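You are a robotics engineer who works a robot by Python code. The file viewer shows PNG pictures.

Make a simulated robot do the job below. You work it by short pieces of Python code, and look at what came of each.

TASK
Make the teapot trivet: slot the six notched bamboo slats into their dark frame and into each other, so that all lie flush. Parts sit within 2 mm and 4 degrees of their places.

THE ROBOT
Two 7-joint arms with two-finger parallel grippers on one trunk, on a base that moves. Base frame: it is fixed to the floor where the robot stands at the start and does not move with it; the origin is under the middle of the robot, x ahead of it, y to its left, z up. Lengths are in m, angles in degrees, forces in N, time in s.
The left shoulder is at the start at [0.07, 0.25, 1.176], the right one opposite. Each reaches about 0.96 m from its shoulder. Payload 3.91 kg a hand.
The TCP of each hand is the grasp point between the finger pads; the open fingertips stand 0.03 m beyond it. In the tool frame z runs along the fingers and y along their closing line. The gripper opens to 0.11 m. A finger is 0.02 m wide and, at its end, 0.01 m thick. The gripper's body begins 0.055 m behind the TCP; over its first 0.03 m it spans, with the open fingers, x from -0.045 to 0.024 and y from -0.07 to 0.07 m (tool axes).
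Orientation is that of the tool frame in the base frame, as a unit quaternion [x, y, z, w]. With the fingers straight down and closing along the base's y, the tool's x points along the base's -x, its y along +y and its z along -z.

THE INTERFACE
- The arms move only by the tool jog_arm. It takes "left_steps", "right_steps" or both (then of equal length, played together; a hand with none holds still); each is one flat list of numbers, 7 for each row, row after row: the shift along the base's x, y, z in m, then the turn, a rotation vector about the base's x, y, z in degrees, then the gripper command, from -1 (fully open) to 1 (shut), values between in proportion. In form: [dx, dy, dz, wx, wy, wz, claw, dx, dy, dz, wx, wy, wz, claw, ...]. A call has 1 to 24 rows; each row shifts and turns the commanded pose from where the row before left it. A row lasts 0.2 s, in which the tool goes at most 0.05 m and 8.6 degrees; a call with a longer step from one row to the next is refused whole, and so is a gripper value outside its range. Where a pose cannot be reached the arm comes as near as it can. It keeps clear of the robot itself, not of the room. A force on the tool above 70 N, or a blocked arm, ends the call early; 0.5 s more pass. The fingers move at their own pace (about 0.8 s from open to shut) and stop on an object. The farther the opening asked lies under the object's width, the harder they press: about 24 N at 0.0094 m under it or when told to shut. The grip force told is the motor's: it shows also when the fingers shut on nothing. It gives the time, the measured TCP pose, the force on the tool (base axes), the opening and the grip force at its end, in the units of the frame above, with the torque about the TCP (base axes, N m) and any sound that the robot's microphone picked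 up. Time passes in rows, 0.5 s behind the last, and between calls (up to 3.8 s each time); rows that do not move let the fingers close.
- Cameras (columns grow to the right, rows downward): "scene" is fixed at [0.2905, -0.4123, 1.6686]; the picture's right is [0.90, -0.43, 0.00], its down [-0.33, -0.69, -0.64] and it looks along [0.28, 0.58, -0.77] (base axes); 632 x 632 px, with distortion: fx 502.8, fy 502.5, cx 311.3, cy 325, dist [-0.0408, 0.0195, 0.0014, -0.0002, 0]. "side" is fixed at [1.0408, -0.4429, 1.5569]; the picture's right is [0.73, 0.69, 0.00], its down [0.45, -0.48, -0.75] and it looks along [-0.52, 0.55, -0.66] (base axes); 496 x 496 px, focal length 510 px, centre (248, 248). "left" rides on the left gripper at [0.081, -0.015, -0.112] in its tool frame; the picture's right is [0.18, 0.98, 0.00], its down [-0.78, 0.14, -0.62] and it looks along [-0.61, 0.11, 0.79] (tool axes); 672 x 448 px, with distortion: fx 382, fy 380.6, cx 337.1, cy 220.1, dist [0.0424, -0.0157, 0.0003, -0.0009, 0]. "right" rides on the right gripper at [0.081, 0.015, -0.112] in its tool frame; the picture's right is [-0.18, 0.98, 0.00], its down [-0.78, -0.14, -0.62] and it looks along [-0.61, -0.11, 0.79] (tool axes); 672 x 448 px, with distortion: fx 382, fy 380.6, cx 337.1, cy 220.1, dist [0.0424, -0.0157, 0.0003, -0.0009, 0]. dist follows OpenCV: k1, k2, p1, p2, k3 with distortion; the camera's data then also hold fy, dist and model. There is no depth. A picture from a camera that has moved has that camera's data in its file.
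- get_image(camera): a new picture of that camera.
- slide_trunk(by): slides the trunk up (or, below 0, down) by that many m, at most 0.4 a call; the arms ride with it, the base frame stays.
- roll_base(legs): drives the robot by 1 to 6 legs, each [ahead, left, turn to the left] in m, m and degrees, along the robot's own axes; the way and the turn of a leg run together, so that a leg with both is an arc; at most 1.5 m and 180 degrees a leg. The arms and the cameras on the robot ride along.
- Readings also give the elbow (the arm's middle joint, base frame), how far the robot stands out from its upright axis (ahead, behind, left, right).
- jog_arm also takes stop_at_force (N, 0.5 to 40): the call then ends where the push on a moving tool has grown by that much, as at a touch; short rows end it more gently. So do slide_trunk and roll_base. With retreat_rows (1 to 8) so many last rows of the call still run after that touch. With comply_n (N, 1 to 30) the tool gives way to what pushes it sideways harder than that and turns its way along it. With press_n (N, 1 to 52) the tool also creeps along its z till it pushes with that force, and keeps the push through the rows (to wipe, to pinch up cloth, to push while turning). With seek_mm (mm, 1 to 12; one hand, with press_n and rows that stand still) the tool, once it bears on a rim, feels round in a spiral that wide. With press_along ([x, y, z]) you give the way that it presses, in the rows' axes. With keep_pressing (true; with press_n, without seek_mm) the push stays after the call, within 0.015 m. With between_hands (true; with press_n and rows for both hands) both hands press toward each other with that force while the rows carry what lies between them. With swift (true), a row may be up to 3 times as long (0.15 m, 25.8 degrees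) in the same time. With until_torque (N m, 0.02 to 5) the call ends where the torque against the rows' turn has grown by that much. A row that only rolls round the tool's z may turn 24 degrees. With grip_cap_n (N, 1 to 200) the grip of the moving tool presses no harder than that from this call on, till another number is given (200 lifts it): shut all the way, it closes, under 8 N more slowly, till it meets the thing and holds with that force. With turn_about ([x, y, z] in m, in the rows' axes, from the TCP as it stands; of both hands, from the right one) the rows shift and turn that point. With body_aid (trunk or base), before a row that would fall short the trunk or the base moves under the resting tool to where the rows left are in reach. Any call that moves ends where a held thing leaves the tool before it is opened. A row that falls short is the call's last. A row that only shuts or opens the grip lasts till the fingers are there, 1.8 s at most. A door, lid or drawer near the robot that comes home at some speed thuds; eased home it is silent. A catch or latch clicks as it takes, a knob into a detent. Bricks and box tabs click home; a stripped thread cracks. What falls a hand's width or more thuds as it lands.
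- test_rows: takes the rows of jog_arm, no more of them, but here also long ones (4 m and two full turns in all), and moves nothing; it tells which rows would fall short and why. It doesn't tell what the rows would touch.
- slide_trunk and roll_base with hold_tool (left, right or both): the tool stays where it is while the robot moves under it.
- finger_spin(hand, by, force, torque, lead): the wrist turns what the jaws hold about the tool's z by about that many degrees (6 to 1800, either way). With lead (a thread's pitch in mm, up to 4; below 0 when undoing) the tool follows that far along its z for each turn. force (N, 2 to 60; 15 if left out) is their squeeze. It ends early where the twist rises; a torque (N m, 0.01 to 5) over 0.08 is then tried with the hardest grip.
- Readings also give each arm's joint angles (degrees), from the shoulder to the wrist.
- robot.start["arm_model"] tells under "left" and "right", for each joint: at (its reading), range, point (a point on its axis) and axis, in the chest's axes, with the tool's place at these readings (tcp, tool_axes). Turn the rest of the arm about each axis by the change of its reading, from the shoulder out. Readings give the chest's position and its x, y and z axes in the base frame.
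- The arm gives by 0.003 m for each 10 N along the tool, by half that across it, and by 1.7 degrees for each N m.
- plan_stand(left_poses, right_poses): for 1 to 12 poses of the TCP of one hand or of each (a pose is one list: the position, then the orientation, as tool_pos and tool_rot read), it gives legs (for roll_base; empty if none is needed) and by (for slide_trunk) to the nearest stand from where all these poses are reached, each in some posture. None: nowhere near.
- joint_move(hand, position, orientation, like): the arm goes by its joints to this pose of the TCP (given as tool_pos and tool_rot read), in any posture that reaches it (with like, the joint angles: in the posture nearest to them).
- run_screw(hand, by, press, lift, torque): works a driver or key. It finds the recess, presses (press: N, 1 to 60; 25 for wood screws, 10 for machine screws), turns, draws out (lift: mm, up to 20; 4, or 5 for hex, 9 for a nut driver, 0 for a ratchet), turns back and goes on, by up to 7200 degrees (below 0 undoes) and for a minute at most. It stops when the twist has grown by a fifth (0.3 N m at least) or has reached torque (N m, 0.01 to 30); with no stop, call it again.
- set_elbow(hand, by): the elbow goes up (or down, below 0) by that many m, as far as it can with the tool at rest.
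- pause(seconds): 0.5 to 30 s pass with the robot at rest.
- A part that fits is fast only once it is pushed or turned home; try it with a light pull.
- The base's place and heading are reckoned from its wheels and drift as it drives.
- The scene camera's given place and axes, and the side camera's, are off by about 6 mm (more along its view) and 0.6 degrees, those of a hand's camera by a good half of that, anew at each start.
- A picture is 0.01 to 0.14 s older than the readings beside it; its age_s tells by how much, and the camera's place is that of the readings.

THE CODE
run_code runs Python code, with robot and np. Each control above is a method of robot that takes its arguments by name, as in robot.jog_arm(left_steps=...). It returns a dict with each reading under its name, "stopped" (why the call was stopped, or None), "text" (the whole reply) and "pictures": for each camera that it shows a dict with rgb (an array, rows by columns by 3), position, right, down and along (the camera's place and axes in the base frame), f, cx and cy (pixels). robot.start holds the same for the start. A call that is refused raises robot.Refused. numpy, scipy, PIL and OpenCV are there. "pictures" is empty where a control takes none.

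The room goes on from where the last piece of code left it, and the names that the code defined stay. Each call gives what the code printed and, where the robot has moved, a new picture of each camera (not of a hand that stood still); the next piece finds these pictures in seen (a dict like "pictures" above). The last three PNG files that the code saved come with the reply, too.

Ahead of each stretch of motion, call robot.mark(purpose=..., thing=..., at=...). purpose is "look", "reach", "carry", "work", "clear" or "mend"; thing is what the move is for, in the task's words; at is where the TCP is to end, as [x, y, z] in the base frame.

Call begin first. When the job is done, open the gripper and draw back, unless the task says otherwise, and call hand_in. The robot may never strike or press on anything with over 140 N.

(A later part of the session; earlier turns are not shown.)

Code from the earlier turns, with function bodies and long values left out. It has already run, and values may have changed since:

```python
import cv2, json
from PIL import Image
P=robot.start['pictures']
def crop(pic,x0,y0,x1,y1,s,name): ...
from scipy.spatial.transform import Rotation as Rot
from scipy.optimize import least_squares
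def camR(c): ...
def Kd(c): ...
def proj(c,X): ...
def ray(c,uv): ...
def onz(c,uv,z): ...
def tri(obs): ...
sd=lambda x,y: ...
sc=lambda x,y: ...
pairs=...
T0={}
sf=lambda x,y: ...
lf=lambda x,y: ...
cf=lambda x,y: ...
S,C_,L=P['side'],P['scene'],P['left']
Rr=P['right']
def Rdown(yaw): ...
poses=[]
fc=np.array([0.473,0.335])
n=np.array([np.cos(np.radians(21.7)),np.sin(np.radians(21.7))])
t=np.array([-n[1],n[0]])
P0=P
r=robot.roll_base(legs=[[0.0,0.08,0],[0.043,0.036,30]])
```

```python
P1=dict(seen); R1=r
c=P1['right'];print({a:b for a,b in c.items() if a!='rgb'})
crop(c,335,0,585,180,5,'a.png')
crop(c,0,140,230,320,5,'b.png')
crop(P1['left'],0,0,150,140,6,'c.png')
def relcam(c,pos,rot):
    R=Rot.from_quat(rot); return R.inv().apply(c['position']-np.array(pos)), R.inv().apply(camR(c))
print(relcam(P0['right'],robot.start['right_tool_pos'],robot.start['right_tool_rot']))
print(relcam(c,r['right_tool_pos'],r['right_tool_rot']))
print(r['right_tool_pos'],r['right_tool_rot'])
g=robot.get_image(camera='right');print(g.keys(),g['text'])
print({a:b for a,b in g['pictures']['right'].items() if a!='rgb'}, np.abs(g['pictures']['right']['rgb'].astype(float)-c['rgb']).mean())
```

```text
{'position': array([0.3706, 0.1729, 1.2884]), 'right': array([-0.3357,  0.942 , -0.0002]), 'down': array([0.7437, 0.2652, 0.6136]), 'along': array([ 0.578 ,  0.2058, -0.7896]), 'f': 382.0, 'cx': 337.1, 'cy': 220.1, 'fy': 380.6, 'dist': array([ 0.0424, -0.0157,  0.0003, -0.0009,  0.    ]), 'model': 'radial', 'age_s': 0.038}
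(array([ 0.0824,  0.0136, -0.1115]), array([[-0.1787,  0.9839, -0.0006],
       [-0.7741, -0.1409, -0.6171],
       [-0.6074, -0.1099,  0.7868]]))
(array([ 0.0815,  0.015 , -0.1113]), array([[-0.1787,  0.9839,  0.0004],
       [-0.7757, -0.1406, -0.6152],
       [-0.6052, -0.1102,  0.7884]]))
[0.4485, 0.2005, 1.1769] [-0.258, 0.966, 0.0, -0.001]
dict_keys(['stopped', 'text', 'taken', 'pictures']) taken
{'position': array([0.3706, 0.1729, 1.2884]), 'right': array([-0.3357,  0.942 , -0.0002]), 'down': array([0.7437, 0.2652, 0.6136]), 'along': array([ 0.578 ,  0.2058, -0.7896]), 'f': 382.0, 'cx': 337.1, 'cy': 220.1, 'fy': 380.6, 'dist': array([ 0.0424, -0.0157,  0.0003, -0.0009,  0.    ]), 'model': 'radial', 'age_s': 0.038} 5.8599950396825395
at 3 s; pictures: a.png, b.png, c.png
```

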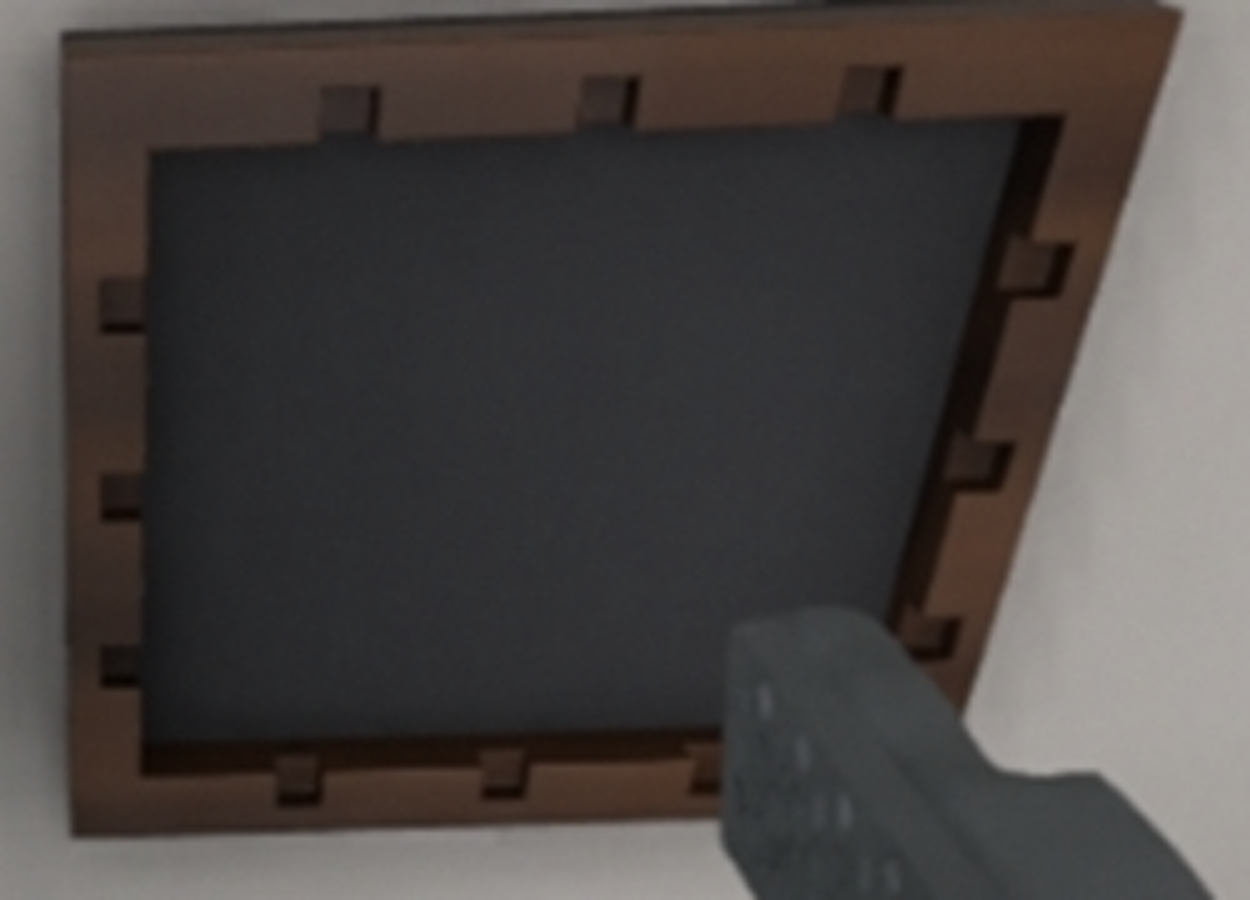

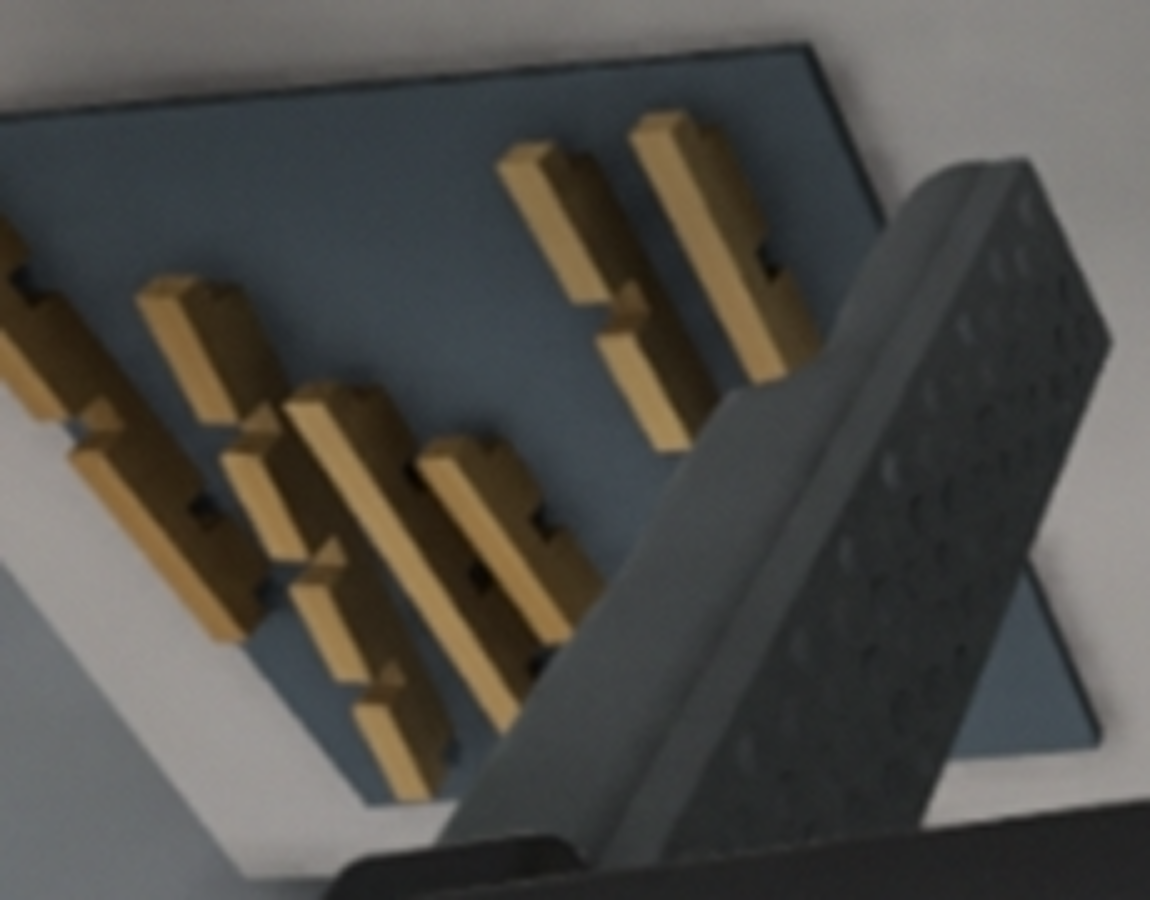

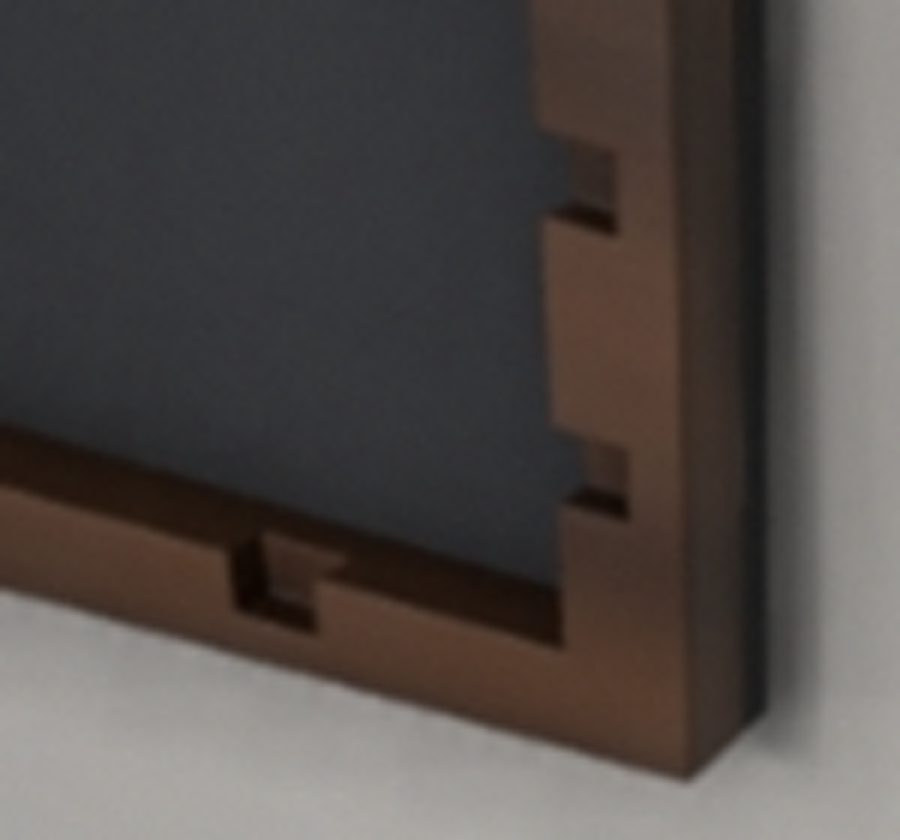

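```python
from scipy.ndimage import map_coordinates, gaussian_filter
import copy
# ---------- model ----------
G=dict(a=.070,b=.090,w=.017,pw=.011,pl=.009,pd=.008,px=.040,py=.050,fh=.022,
       hL=.098,hS=.078,t=.010,h=.022,tl=.009,th=.008,nw=.011,nd=.011)
SL=dict(A=('L','dud'),B=('L','uuu'),E=('L','uuu'),C=('S','dud'),F=('S','dud'),D=('S','ddd'))
def slat_geo(name,g):
    kind,pat=SL[name]; hl=g['hL'] if kind=='L' else g['hS']; p=g['py'] if kind=='L' else g['px']
    t=g['t']/2;h=g['h'];nw=g['nw']/2;nd=g['nd'];tl=g['tl'];th=g['th']
    pr=[(-hl,0)]
    for i,ch in enumerate(pat):
        x=(i-1)*p
        if ch=='u': pr+=[(x-nw,0),(x-nw,-nd),(x+nw,-nd),(x+nw,0)]
    pr+=[(hl,0),(hl,-th),(hl-tl,-th),(hl-tl,-h)]
    for i in (2,1,0):
        x=(i-1)*p
        if pat[i]=='d': pr+=[(x+nw,-h),(x+nw,-h+nd),(x-nw,-h+nd),(x-nw,-h)]
    pr+=[(-hl+tl,-h),(-hl+tl,-th),(-hl,-th)]
    E=[]
    for i in range(len(pr)):
        a=pr[i];b=pr[(i+1)%len(pr)]
        for s in (-t,t): E.append([(a[0],s,a[1]),(b[0],s,b[1])])
        E.append([(a[0],-t,a[1]),(a[0],t,a[1])])
    B=[[(-hl,-t,-th),(-hl+tl,t,0)],[(hl-tl,-t,-th),(hl,t,0)]]
    xs=[-hl+tl,-p-nw,-p+nw,-nw,nw,p-nw,p+nw,hl-tl]
    for i in range(7):
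        z0,z1=-h,0
        if i%2: z0,z1=((-h,-nd) if pat[i//2]=='u' else (-h+nd,0))
        B.append([(xs[i],-t,z0),(xs[i+1],t,z1)])
    return np.array(E),np.array(B)
def frame_geo(g):
    E=[];B=[];w=g['w'];pw=g['pw']/2;pl=g['pl'];pd=g['pd'];fh=g['fh']
    for ax,sg in ((0,1),(0,-1),(1,1),(1,-1)):
        d,l,p=(g['a'],g['b'],g['py']) if ax==0 else (g['b'],g['a'],g['px'])
        f=(lambda r,s,z:(sg*r,s,z)) if ax==0 else (lambda r,s,z:(s,sg*r,z))
        E.append([f(d+w,-l-w,0),f(d+w,l+w,0)]); E.append([f(d,-l,-fh),f(d,l,-fh)])
        xs=[-l,-p-pw,-p+pw,-pw,pw,p-pw,p+pw,l]
        B.append([f(d+pl,-l-w,-fh),f(d+w,l+w,0)])
        for i in range(7):
            s0,s1=xs[i],xs[i+1]
            if i%2==0:
                E.append([f(d,s0,0),f(d,s1,0)]); B.append([f(d,s0-(w if i==0 else 0),-fh),f(d+pl,s1+(w if i==6 else 0),0)])
            else:
                B.append([f(d,s0,-fh),f(d+pl,s1,-pd)])
                for z in (0,-pd):
                    E+=[[f(d,s0,z),f(d+pl,s0,z)],[f(d,s1,z),f(d+pl,s1,z)],[f(d+pl,s0,z),f(d+pl,s1,z)]]
                E.append([f(d,s0,-pd),f(d,s1,-pd)])
    B=np.array(B);B=np.stack([B.min(1),B.max(1)],1)
    return np.array(E),B
def geo(name,g): return frame_geo(g) if name=='fr' else slat_geo(name,g)
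def poseR(p): # x,y,z,yaw(deg),roll,pitch(deg)
    return Rot.from_euler('ZXY',p[3:6],degrees=True).as_matrix()
def toW(p,X): return X@poseR(p).T+p[:3]
def occluded(X,cpos,p,B,eps=2e-4):
    R=poseR(p);Xl=(X-p[:3])@R;cl=(cpos-p[:3])@R
    d=cl-Xl; d=np.where(np.abs(d)<1e-9,1e-9,d); out=np.zeros(len(X),bool)
    for lo,hi in B:
        t0=(lo+2e-5-Xl)/d;t1=(hi-2e-5-Xl)/d
        tn=np.minimum(t0,t1).max(1);tf=np.maximum(t0,t1).min(1)
        out|=((tf-np.maximum(tn,0))*np.linalg.norm(d,axis=1)>eps)&(tn<1)
    return out
def adj(c,d): # d: shift (world), rotvec (world, rad)
    R=Rot.from_rotvec(d[3:6]).as_matrix();o=dict(c)
    o['position']=c['position']+d[:3]
    U,_,Vt=np.linalg.svd(camR(c));M=U@Vt@R.T
    o['right'],o['down'],o['along']=M
    return o
def samples(c,poses,g,names,mask=None,step=3.0,margin=2.0):
    out={}
    geos={n:geo(n,g) for n in poses}
    H,W=c['rgb'].shape[:2]
    for n in names:
        E,_=geos[n];p=poses[n]
        A=toW(p,E[:,0]);Bw=toW(p,E[:,1])
        ok=((A-c['position'])@c['along']>0.02)&((Bw-c['position'])@c['along']>0.02)
        a=proj(c,A);b=proj(c,Bw);Lp=np.minimum(np.linalg.norm(a-b,axis=1),1500)
        ei=[];tt=[]
        for i in np.where(ok&(Lp>2*margin+.5))[0]:
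            k=max(1,int(round((Lp[i]-2*margin)/step)));m=margin/Lp[i]
            ts=m+(1-2*m)*(np.arange(k)+.5)/k;ei+=[i]*k;tt+=list(ts)
        if not ei: continue
        ei=np.array(ei);tt=np.array(tt);X=A[ei]+(Bw[ei]-A[ei])*tt[:,None]
        uv=proj(c,X);D=(Bw-A)[ei];D/=np.linalg.norm(D,axis=1)[:,None]
        tg=proj(c,X+1e-4*D)-uv;tg/=np.linalg.norm(tg,axis=1)[:,None]
        Y=(X-c['position'])@camR(c).T
        v=(uv[:,0]>3)&(uv[:,0]<W-4)&(uv[:,1]>3)&(uv[:,1]<H-4)&(np.hypot(Y[:,0],Y[:,1])<1.2*Y[:,2])
        for m in poses: v&=~occluded(X,c['position'],poses[m],geos[m][1])
        if mask is not None:
            ii=np.clip(np.round(uv).astype(int),0,[W-1,H-1]); v&=~mask[ii[:,1],ii[:,0]]
        if v.any(): out[n]=dict(ei=ei[v],tt=tt[v],uv=uv[v],tg=tg[v],X=X[v])
    return out
def measure(c,S,rng=2.5,thr=4.0):
    im=c.get('avg',c['rgb']).astype(float)
    ims=[gaussian_filter(im[...,k],0.5) for k in range(3)]
    ds=0.25;s=np.arange(-rng-1,rng+1+1e-6,ds);out={}
    for n,q in S.items():
        nr=np.c_[-q['tg'][:,1],q['tg'][:,0]];pr=0
        for o in (-1,0,1):
            pts=q['uv'][:,None,:]+s[None,:,None]*nr[:,None,:]+o*q['tg'][:,None,:]
            pr=pr+np.stack([map_coordinates(I,[pts[...,1],pts[...,0]],order=3,mode='nearest') for I in ims],-1)/3
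        gr=np.linalg.norm(pr[:,4:]-pr[:,:-4],axis=2);sg=s[2:-2]
        pk=(gr[:,1:-1]>=gr[:,:-2])&(gr[:,1:-1]>gr[:,2:])
        sc_=np.where(pk,np.sqrt(gr[:,1:-1])*np.exp(-.5*(sg[1:-1]/(rng*.8))**2),0)
        j=sc_.argmax(1)+1;i=np.arange(len(j))
        y0,y1,y2=gr[i,j-1],gr[i,j],gr[i,j+1]
        off=sg[j]+ds*.5*(y0-y2)/np.minimum(y0-2*y1+y2,-1e-9)
        v=(sc_.max(1)>0)&(y1>thr)&(np.abs(off)<=rng)
        if v.any(): out[n]=dict(ei=q['ei'][v],tt=q['tt'][v],m=(q['uv']+off[:,None]*nr)[v],nr=nr[v],g=y1[v],off=off[v])
    return out
def resid(c,M,poses,g,cache=None):
    o=[]
    for n,q in M.items():
        if cache is not None:
            if n not in cache: cache[n]=geo(n,g)[0]
            E=cache[n]
        else: E=geo(n,g)[0]
        X=E[q['ei'],0]+(E[q['ei'],1]-E[q['ei'],0])*q['tt'][:,None]
        o.append(((proj(c,toW(poses[n],X))-q['m'])*q['nr']).sum(1)*np.clip(q['g']/15,0.3,1))
    return np.concatenate(o) if o else np.zeros(0)
def overlay(c,poses,g,box,s,name,mask=None,names=None):
    x0,y0,x1,y1=box
    im=cv2.resize(np.clip(c.get('avg',c['rgb']),0,255).astype(np.uint8)[y0:y1,x0:x1],None,fx=s,fy=s,interpolation=cv2.INTER_CUBIC)
    im=(255*(im/255.)**.7).astype(np.uint8)
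    for n,q in samples(c,poses,g,names or list(poses),mask,step=2,margin=.3).items():
        for u in q['uv']:
            cv2.circle(im,(int(round((u[0]-x0+.5)*s-.5)),int(round((u[1]-y0+.5)*s-.5))),1,(0,255,255) if n=='fr' else (255,0,0),-1)
    Image.fromarray(im).save(name)
def avgpic(cam,n=6):
    ps=[robot.get_image(camera=cam)['pictures'][cam] for _ in range(n)]
    o=dict(ps[-1]);o['avg']=np.mean([p['rgb'].astype(float) for p in ps],0)
    o['sd']=np.std([p['rgb'].astype(float) for p in ps],0).mean()
    return o
V1={k:avgpic(k) for k in ('right','left','side','scene')}
print({k:v['sd'] for k,v in V1.items()})
c=V1['right']
rf=lambda x,y:np.array([335+(x+.5)/5-.5,(y+.5)/5-.5]); rs=lambda x,y:np.array([(x+.5)/5-.5,140+(y+.5)/5-.5]); l2=lambda x,y:np.array([(x+.5)/6-.5,(y+.5)/6-.5])
print(tri([(c,rf(1057,296)),(V1['left'],l2(617,0))]))
print(tri([(c,rf(1002,489)),(V1['left'],l2(617,237))]))
print(tri([(c,rf(949,658)),(V1['left'],l2(629,521))]))
print(tri([(L,lf(1114,512)),(V1['left'],l2(690,781))]))
for z in (.865,.87,.875):
    q=onz(c,[rf(63,60),rf(1185,9),rf(70,837)],z);print(q,np.linalg.norm(q[1:]-q[0],axis=1),(q[1]+q[2])/2)
    print(onz(c,[rs(652,131),rs(520,160),rs(160,294),rs(305,402),rs(437,456)],z)-np.array([T0[k+'0'] for k in 'ABEDC']))
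```

```text
{'right': np.float64(5.379476667973316), 'left': np.float64(6.450397328286421), 'side': np.float64(0.6674327546417023), 'scene': np.float64(0.6630442732236517)}
(array([0.4116, 0.4176, 0.8705]), [array([-1.1,  7.4]), array([  0.7, -10.3])])
(array([0.4441, 0.4293, 0.872 ]), [array([-0.2,  2.1]), array([ 0.3, -2.8])])
(array([0.4815, 0.4438, 0.8715]), [array([-0.1,  2.1]), array([ 0.4, -2.8])])
(array([0.5125, 0.4669, 0.8786]), [array([0.2, 1.1]), array([ 0.2, -1.1])])
[[0.4332 0.2057 0.865 ]
 [0.3545 0.4055 0.865 ]
 [0.5952 0.2683 0.865 ]] [0.2147 0.1737] [0.4748 0.3369 0.865 ]
[[ 0.0122 -0.0102  0.0019]
 [ 0.0116 -0.0095  0.0006]
 [ 0.0129 -0.0118 -0.    ]
 [ 0.014  -0.0122 -0.0007]
 [ 0.0142 -0.0117  0.    ]]
[[0.4325 0.2053 0.87  ]
 [0.3547 0.4027 0.87  ]
 [0.5926 0.2672 0.87  ]] [0.2122 0.1716] [0.4736 0.335  0.87  ]
[[ 0.0085 -0.0083  0.0069]
 [ 0.0077 -0.0072  0.0056]
 [ 0.008  -0.0085  0.005 ]
 [ 0.0088 -0.0092  0.0043]
 [ 0.0089 -0.0091  0.005 ]]
[[0.4318 0.2049 0.875 ]
 [0.3549 0.4    0.875 ]
 [0.5899 0.2661 0.875 ]] [0.2097 0.1695] [0.4724 0.333  0.875 ]
[[ 0.0048 -0.0064  0.0119]
 [ 0.0037 -0.0049  0.0106]
 [ 0.0032 -0.0052  0.01  ]
 [ 0.0037 -0.0063  0.0093]
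 [ 0.0036 -0.0066  0.01  ]]
at 3 s; pictures: none, as the robot has not moved
```

```python
ps=[robot.get_image(camera='right')['pictures']['right']['rgb'].astype(float) for _ in range(4)]
print([p.mean() for p in ps],[ (ps[0]/ps[0].mean()*100-p/p.mean()*100).std() for p in ps[1:]])
def polymask(polys,shape=(448,672),dil=4):
    m=np.zeros(shape,np.uint8)
    for p in polys: cv2.fillPoly(m,[np.array(p,np.int32)],1)
    return cv2.dilate(m,np.ones((2*dil+1,2*dil+1),np.uint8))>0
bodyR=[(0,425),(52,315),(625,248),(640,240),(672,260),(672,448),(0,448)]
mR=polymask([bodyR,[(85,310),(145,218),(165,210),(185,173),(207,170),(223,208),(180,310)],[(480,124),(505,119),(535,153),(557,154),(630,245),(535,265),(478,168)]])
mL=polymask([[(0,310),(35,258),(60,256),(128,170),(150,167),(172,134),(202,134),(203,180),(148,284),(505,320),(458,216),(474,180),(495,180),(520,222),(538,228),(600,326),(672,420),(672,448),(0,448)]])
poses={'fr':np.array([.4733,.3345,.872,21.3,0,0])}
for s in 'ABCDEF':
    m=(T0[s+'1']+T0[s+'0'])/2; d=T0[s+'1']-T0[s+'0']
    poses[s]=np.array([m[0]+.007,m[1]-.007,.872,np.degrees(np.arctan2(d[1],d[0])),0,0])
def initcam(c,X,uv):
    f=lambda d:np.r_[(proj(adj(c,d),X)-uv).ravel(),d[:3]/.006,d[3:]/.01]
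    s=least_squares(f,np.zeros(6));print('init',s.x,np.abs(s.fun[:-6]).max());return s.x
fcn=lambda sx,sy:toW(poses['fr'],np.array([sx*.086,sy*.106,0]))
G['w']=.016
end=lambda s,sg:toW(poses[s],np.array([sg*(G['hL'] if SL[s][0]=='L' else G['hS']),0,0]))
ends=[end(s,sg) for s in 'ABCDEF' for sg in (-1,1)];keys=[s+k for s in 'ABCDEF' for k in '01']
views=[]
views.append(dict(c=V1['side'],mask=None,names=list(poses),d=initcam(S,np.array(ends+[fcn(-1,1),fcn(1,1),fcn(1,-1),fcn(-1,-1)]),np.array([pairs[k][0] for k in keys]+[sf(357,116),sf(892,231),sf(706,642),sf(107,498)])),sp=.008,sr=.01))
views.append(dict(c=C_,mask=polymask([[(230,270),(300,240),(380,380),(240,400),(170,370),(170,345),(222,335),(222,305)]],(632,632),3),names=list(poses),d=initcam(C_,np.array(ends+[fcn(-1,1),fcn(1,1)]),np.array([pairs[k][1] for k in keys]+[cf(85,432),cf(553,118)])),sp=.008,sr=.01))
views.append(dict(c=V1['right'],mask=mR,names=list(poses),d=initcam(V1['right'],np.array([end(s,-1) for s in 'ABEDC']+[fcn(-1,-1),fcn(-1,1),fcn(1,-1)]),np.array([rs(652,131),rs(520,160),rs(160,294),rs(305,402),rs(437,456),rf(63,60),rf(1185,9),rf(70,837)])),sp=.003,sr=.005))
fp=lambda x,y:toW(poses['fr'],np.array([x,y,0]))
views.append(dict(c=L,mask=mL,names=['fr'],d=initcam(L,np.array([fcn(1,1),fcn(1,-1),fp(-.0455,-.099),fp(.07,.09),fp(.07,-.09)]),np.array([lf(1114,512),lf(219,672),lf(128,101),lf(1047,456),lf(272,603)])),sp=.005,sr=.006))
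views.append(dict(c=V1['left'],mask=mL,names=['fr'],d=initcam(V1['left'],np.array([fcn(1,1),fp(.0455,.099),fp(.0055,.099),fp(.07,.09),fp(.079,.0555)]),np.array([l2(690,781),l2(629,521),l2(617,237),l2(565,649),l2(316,635)])),sp=.003,sr=.005))
def bundle(views,poses,g,free,gk,rng=2.5,dof=4,verbose=True):
    Ms=[]
    for v in views:
        c=adj(v['c'],v['d']);Ms.append(measure(c,samples(c,poses,g,v['names'],v['mask']),rng))
    nv=len(views)
    def unpack(x):
        ds=[x[6*i:6*i+6]*1e-3 for i in range(nv)];k=6*nv;ps={n:p.copy() for n,p in poses.items()}
        for n in free:
            ps[n][:3]+=x[k:k+3]*1e-3;ps[n][3:dof]+=x[k+3:k+dof];k+=dof
        gg=dict(g)
        for a in gk: gg[a]=g[a]+x[k]*1e-3;k+=1
        return ds,ps,gg
    def f(x,wts=None):
        ds,ps,gg=unpack(x);cache={}
        o=np.concatenate([resid(adj(v['c'],d),M,ps,gg,cache) for v,d,M in zip(views,ds,Ms)])
        if wts is None: return o
        return np.r_[o*wts/.4,np.concatenate([np.r_[d[:3]/v['sp'],d[3:]/v['sr']] for v,d in zip(views,ds)]),x[6*nv:]/10]
    x=np.r_[np.concatenate([v['d'] for v in views])*1e3,np.zeros(dof*len(free)+len(gk))]
    for sc_ in (1.0,.5,.3):
        w=1/np.sqrt(1+(f(x)/sc_)**2);x=least_squares(f,x,args=(w,),max_nfev=3,diff_step=None).x
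    ds,ps,gg=unpack(x)
    for v,d in zip(views,ds): v['d']=d
    if verbose: print('n',len(f(x)),'med',np.median(np.abs(f(x))))
    return ps,gg
import time;t0=time.time()
for rg in (2.5,1.5,1.2):
    poses,G=bundle(views,poses,G,list(poses),[k for k in G if k!='py'],rg)
print(time.time()-t0,{k:round(v*1e3,2) for k,v in G.items()})
for n,p in poses.items():print(n,p)
for v in views:print(v['d'])
overlay(adj(views[2]['c'],views[2]['d']),poses,G,(335,0,585,180),5,'a.png',mR)
overlay(adj(views[0]['c'],views[0]['d']),poses,G,(225,305,435,496),6,'b.png')
overlay(adj(views[2]['c'],views[2]['d']),poses,G,(0,140,230,320),5,'c.png',mR)
```

```text
[np.float64(87.4982173859127), np.float64(88.14739671910431), np.float64(98.26164345946712), np.float64(89.1716635221797)] [np.float64(1.2338332453307195), np.float64(1.4565699441951887), np.float64(1.2313841021385608)]
init [ 0.0032 -0.0091  0.0052  0.0027 -0.0018 -0.0054] 0.701751515220792
init [ 0.0042 -0.0011 -0.0009  0.0019 -0.0037 -0.0091] 0.8195098295945797
init [ 0.0005 -0.0008  0.0006  0.0011  0.001   0.002 ] 0.8405806857418323
init [-0.0002 -0.0033 -0.0001 -0.0024  0.0005 -0.0093] 0.7724139620868016
init [-0.0025 -0.0012 -0.0005  0.0001  0.002  -0.0004] 0.7768276902435076
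n 2897 med 0.09217734459738795
n 2848 med 0.08698496343481307
n 2833 med 0.08758924377145713
12.602953672409058 {'a': np.float64(68.99), 'b': np.float64(89.12), 'w': np.float64(16.62), 'pw': np.float64(11.13), 'pl': np.float64(9.59), 'pd': np.float64(8.34), 'px': np.float64(40.02), 'py': 50.0, 'fh': np.float64(17.82), 'hL': np.float64(97.49), 'hS': np.float64(77.55), 't': np.float64(10.6), 'h': np.float64(21.05), 'tl': np.float64(9.49), 'th': np.float64(10.05), 'nw': np.float64(10.85), 'nd': np.float64(11.13)}
fr [ 0.4733  0.3359  0.8739 21.4624  0.      0.    ]
A [ 0.7691  0.0581  0.874  25.2149  0.      0.    ]
B [ 0.7888  0.0288  0.874  25.5557  0.      0.    ]
C [ 0.8775  0.0009  0.8742 27.7302  0.      0.    ]
D [ 0.8704 -0.0351  0.8743 23.8432  0.      0.    ]
E [ 0.8676 -0.0713  0.8743 16.1001  0.      0.    ]
F [ 0.833  -0.1249  0.8742 25.5331  0.      0.    ]
[-0.0002 -0.0041  0.0056  0.0024 -0.0033 -0.006 ]
[ 0.0032  0.0099  0.0005 -0.0037 -0.0048 -0.0119]
[0.0021 0.0003 0.0002 0.0035 0.0028 0.0037]
[-0.0011 -0.0034 -0.0029  0.0032 -0.0049 -0.0037]
[-0.002  -0.0001 -0.0001 -0.0034  0.0033  0.002 ]
at 3 s; pictures: a.png, b.png, c.png
```

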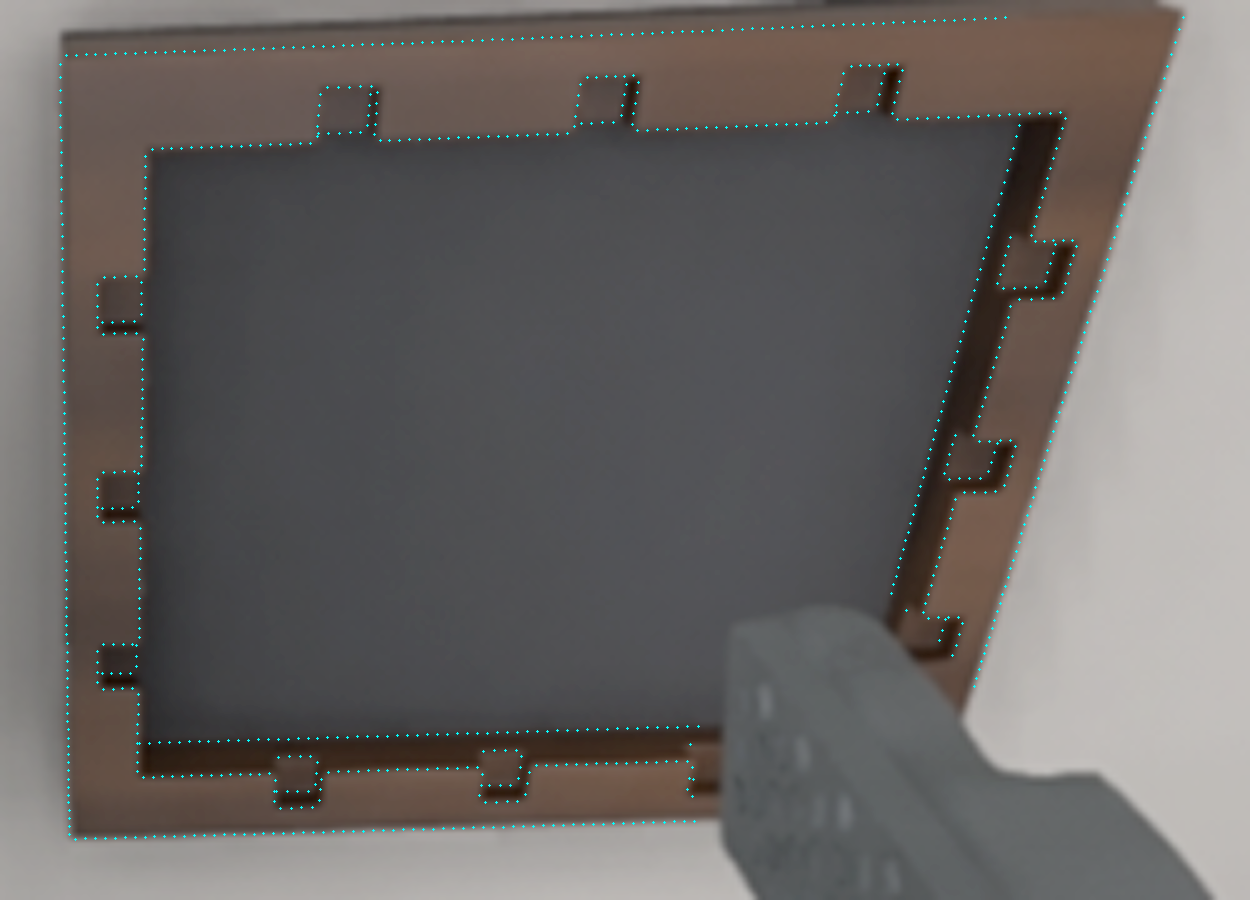

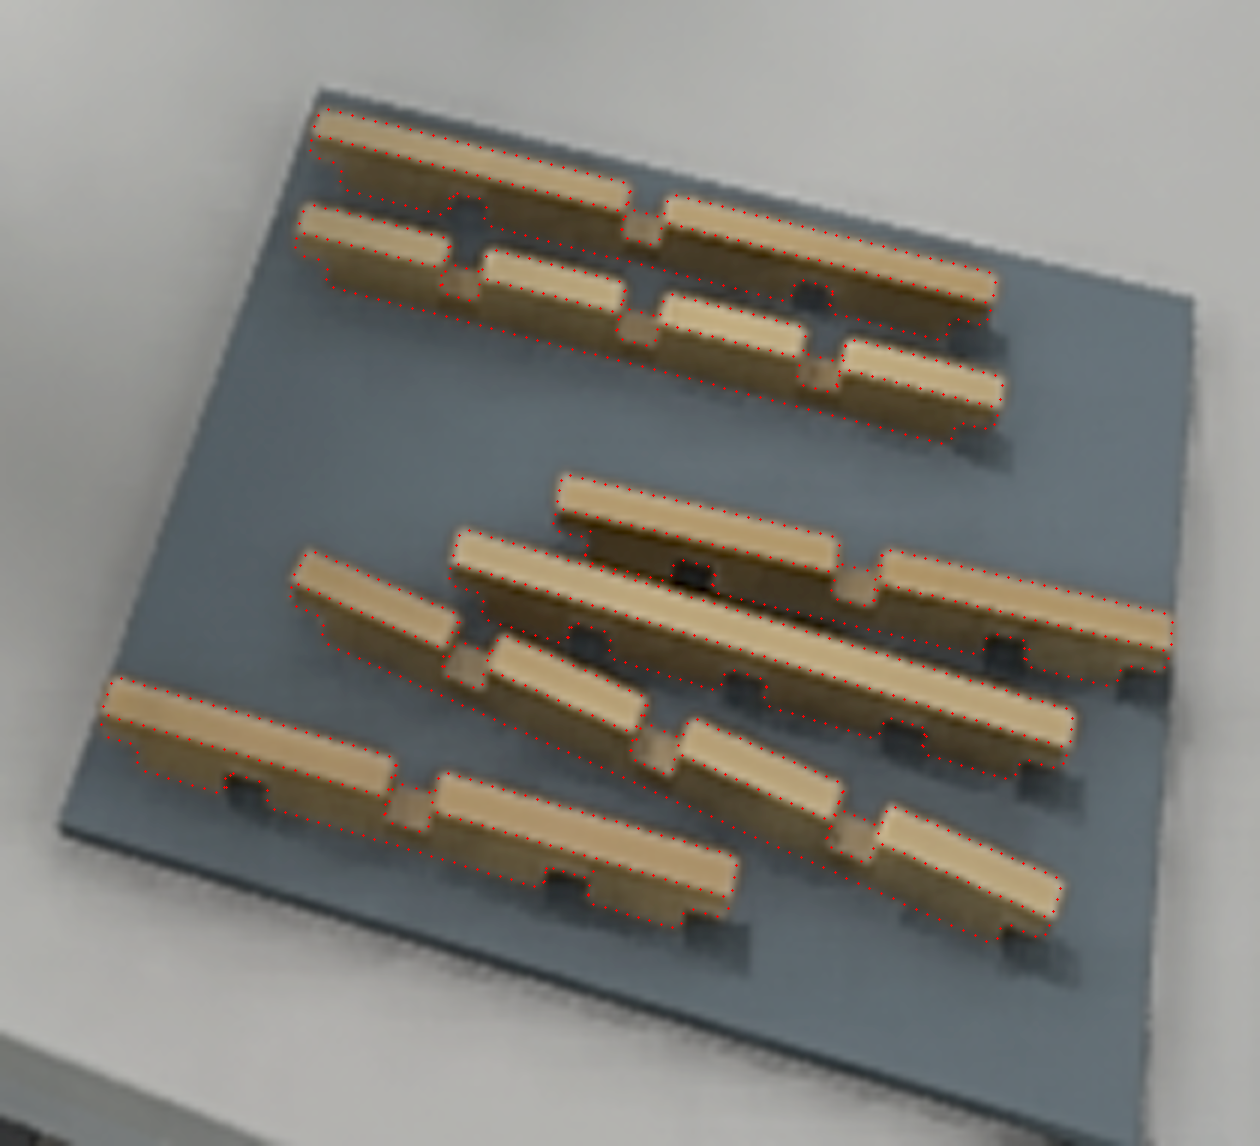

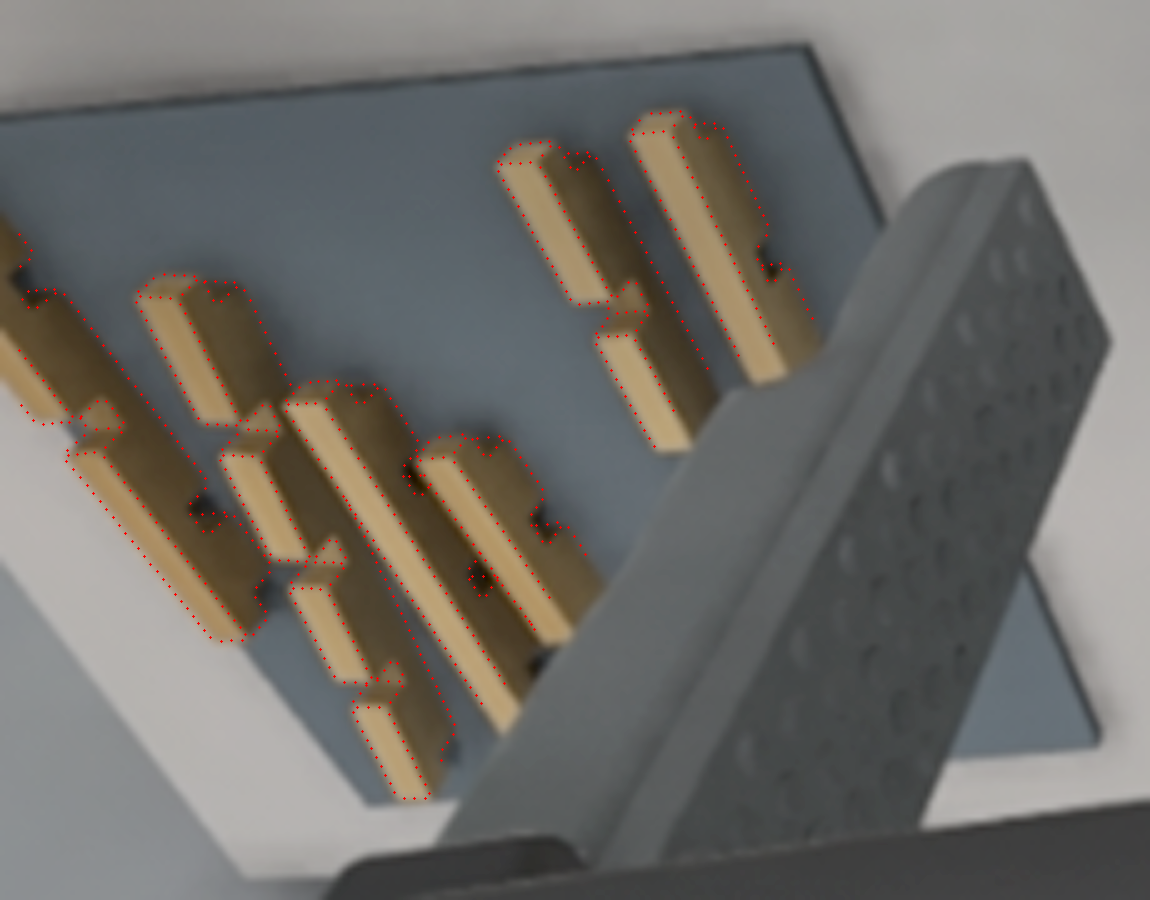

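```python
from scipy.spatial.transform import Slerp
CMD=dict(p=np.array(R1['right_tool_pos']),R=Rdown(29.9),gap=.11)
LOG=[]
claw=lambda gap:float(np.clip(1-gap/.055,-1,1))
def bez(pts,s):
    q=[np.array(p,float)[None,:]*np.ones((len(s),1)) for p in pts]
    while len(q)>1: q=[a*(1-s[:,None])+b*s[:,None] for a,b in zip(q[:-1],q[1:])]
    return q[0]
def plan(pts,R=None,gap=None,vmax=.045,wmax=8.0,n=None,rwin=(0,1),gwin=(0,.8),dense=None):
    R=CMD['R'] if R is None else R; gap=CMD['gap'] if gap is None else gap
    X=bez([CMD['p']]+list(pts),np.linspace(0,1,400)) if dense is None else dense
    Ls=np.r_[0,np.cumsum(np.linalg.norm(np.diff(X,axis=0),axis=1)+1e-12)]
    rv=(R*CMD['R'].inv()).as_rotvec(degrees=True)
    for k in ([n] if n else range(2,49)):
        tt=(np.arange(k)+.5)/k;ramp=min(.5,2.5/k)
        v=np.minimum(1,np.minimum(tt,1-tt)/ramp);s=np.r_[0,np.cumsum(v)/v.sum()]
        Q=np.stack([np.interp(s*Ls[-1],Ls,X[:,j]) for j in range(3)],1)
        a=np.clip((s-rwin[0])/(rwin[1]-rwin[0]),0,1);gs=np.clip((s-gwin[0])/(gwin[1]-gwin[0]),0,1)
        rows=np.c_[np.diff(Q,axis=0),np.diff(a)[:,None]*rv,[claw(CMD['gap']+(gap-CMD['gap'])*x) for x in gs[1:]]]
        if np.linalg.norm(rows[:,:3],axis=1).max()<=vmax and np.linalg.norm(rows[:,3:6],axis=1).max()<=wmax: break
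    return rows
def yawtilt(R): return (R*Rot.from_quat([0,1,0,0]).inv()).as_euler('ZXY',degrees=True)
def show(r):
    print('stop',r['stopped'],'| t',r['clock'],'| pos',r['right_tool_pos'],'cmd',CMD['p'],'| ypr',yawtilt(Rot.from_quat(r['right_tool_rot'])).round(2),'| F',r['right_force'],'T',r['right_ft_torque'],'| gap',r['right_finger_gap'],r['right_gripper_force'],'| elbow',r['right_elbow'],'| q',r['right_joint angles'],'| chest',r['chest position'],{k:v for k,v in r.items() if 'sound' in k or 'mean' in k or 'heard' in k})
def run(rows,**kw):
    rows=np.array(rows,float)
    for i in range(0,len(rows),24):
        ch=rows[i:i+24]
        r=robot.jog_arm(right_steps=[float(x) for x in ch.ravel()],**kw)
        for w in ch:
            CMD['p']=CMD['p']+w[:3];CMD['R']=Rot.from_rotvec(w[3:6],degrees=True)*CMD['R']
        CMD['gap']=.055*(1-ch[-1,6])
        LOG.append(dict(r=r,p=CMD['p'].copy(),R=CMD['R']))
        if r['stopped']: print(r['text']);break
    show(r);return r
def test(rows): print(robot.test_rows(right_steps=[float(x) for x in np.array(rows).ravel()])['text'])
udir=lambda yaw:np.array([np.cos(np.radians(yaw)),np.sin(np.radians(yaw)),0])
Z=np.array([0,0,1.])
pB=poses['B'];h1=pB[:3]-.06*udir(pB[3])+Z*.10
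rows=plan([h1],Rdown(pB[3]),.026);print(len(rows));test(rows)
robot.mark(purpose='reach',thing='first long slat with three top notches',at=list(map(float,pB[:3]+Z*.014)))
r=run(rows)
```

```text
12
every row is in reach
stop None | t 6.1 | pos [0.7344, 0.003, 0.9746] cmd [0.7347 0.0029 0.974 ] | ypr [25.41 -0.09  0.14] | F [-0.2, -0.4, -0.5] T [-0.03, -0.01, 0.02] | gap 0.0259 0.0 | elbow [0.5252, -0.3108, 1.1656] | q [85.8, 71.7, -86.2, 101.7, -91.5, 90.0, -145.6] | chest [0.0344, 0.1266, 1.1763] {}
at 6 s; pictures: scene, right, side
```

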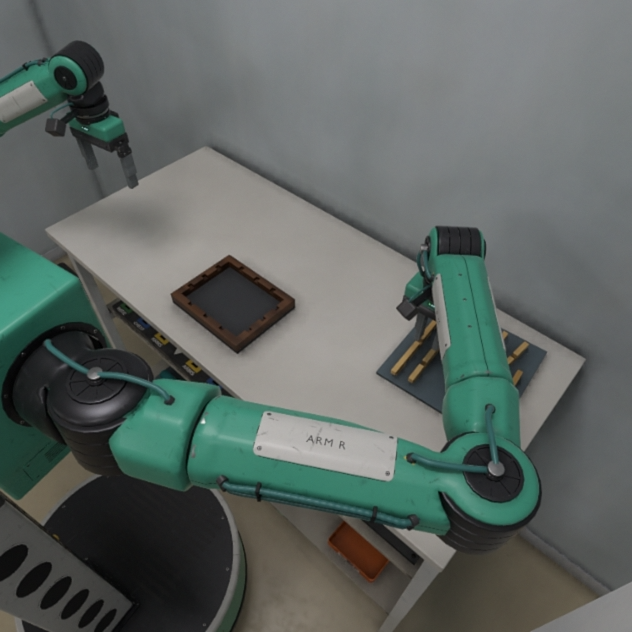

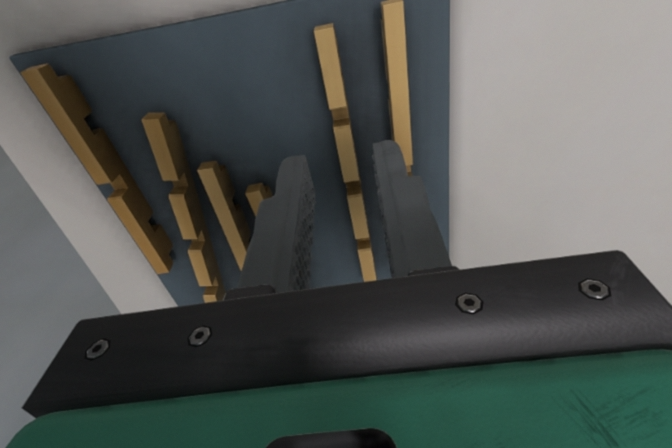

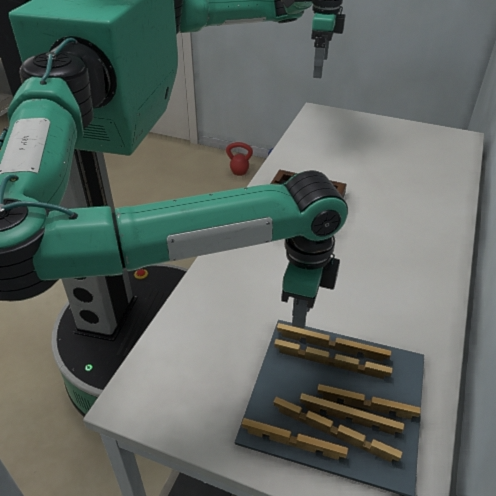

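```python
V2={k:avgpic(k) for k in ('right','scene','side')};R2=r
print(relcam(V2['right'],r['right_tool_pos'],r['right_tool_rot']),relcam(V2['right'],CMD['p'],CMD['R'].as_quat()))
CT=dict(V2['right']);CT['position']=np.array([.0813,.0148,-.1117]);CT['right']=np.array([-.1787,.9839,0]);CT['down']=np.array([-.775,-.1408,-.616]);CT['along']=np.array([-.6062,-.1101,.7877]);CT=adj(CT,np.zeros(6))
def fingerov(c,ct,gap,box,s,name):
    x0,y0,x1,y1=box
    im=cv2.resize(np.clip(c['avg'],0,255).astype(np.uint8)[y0:y1,x0:x1],None,fx=s,fy=s,interpolation=cv2.INTER_CUBIC);im=(255*(im/255.)**.6).astype(np.uint8)
    for sy in (-1,1):
        for x in (-.01,.01):
            for z in np.arange(-.04,.031,.01):
                u=proj(ct,[x,sy*gap/2,z])[0];cv2.circle(im,(int((u[0]-x0+.5)*s),int((u[1]-y0+.5)*s)),2,(255,0,0),-1)
    Image.fromarray(im).save(name)
fingerov(V2['right'],CT,.026,(215,120,465,305),5,'a.png')
fingerov(V1['right'],CT,.11,(80,150,250,320),6,'b.png')
fingerov(V1['right'],CT,.11,(465,105,635,275),6,'c.png')
```

```text
(array([ 0.0817,  0.0138, -0.1122]), array([[-0.1757,  0.9845, -0.0022],
       [-0.7755, -0.1397, -0.6156],
       [-0.6064, -0.1065,  0.788 ]])) (array([ 0.0816,  0.0144, -0.113 ]), array([[-0.1783,  0.9841, -0.0003],
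       [-0.7766, -0.1408, -0.614 ],
       [-0.6042, -0.1092,  0.7893]]))
at 6 s; pictures: a.png, b.png, c.png
```

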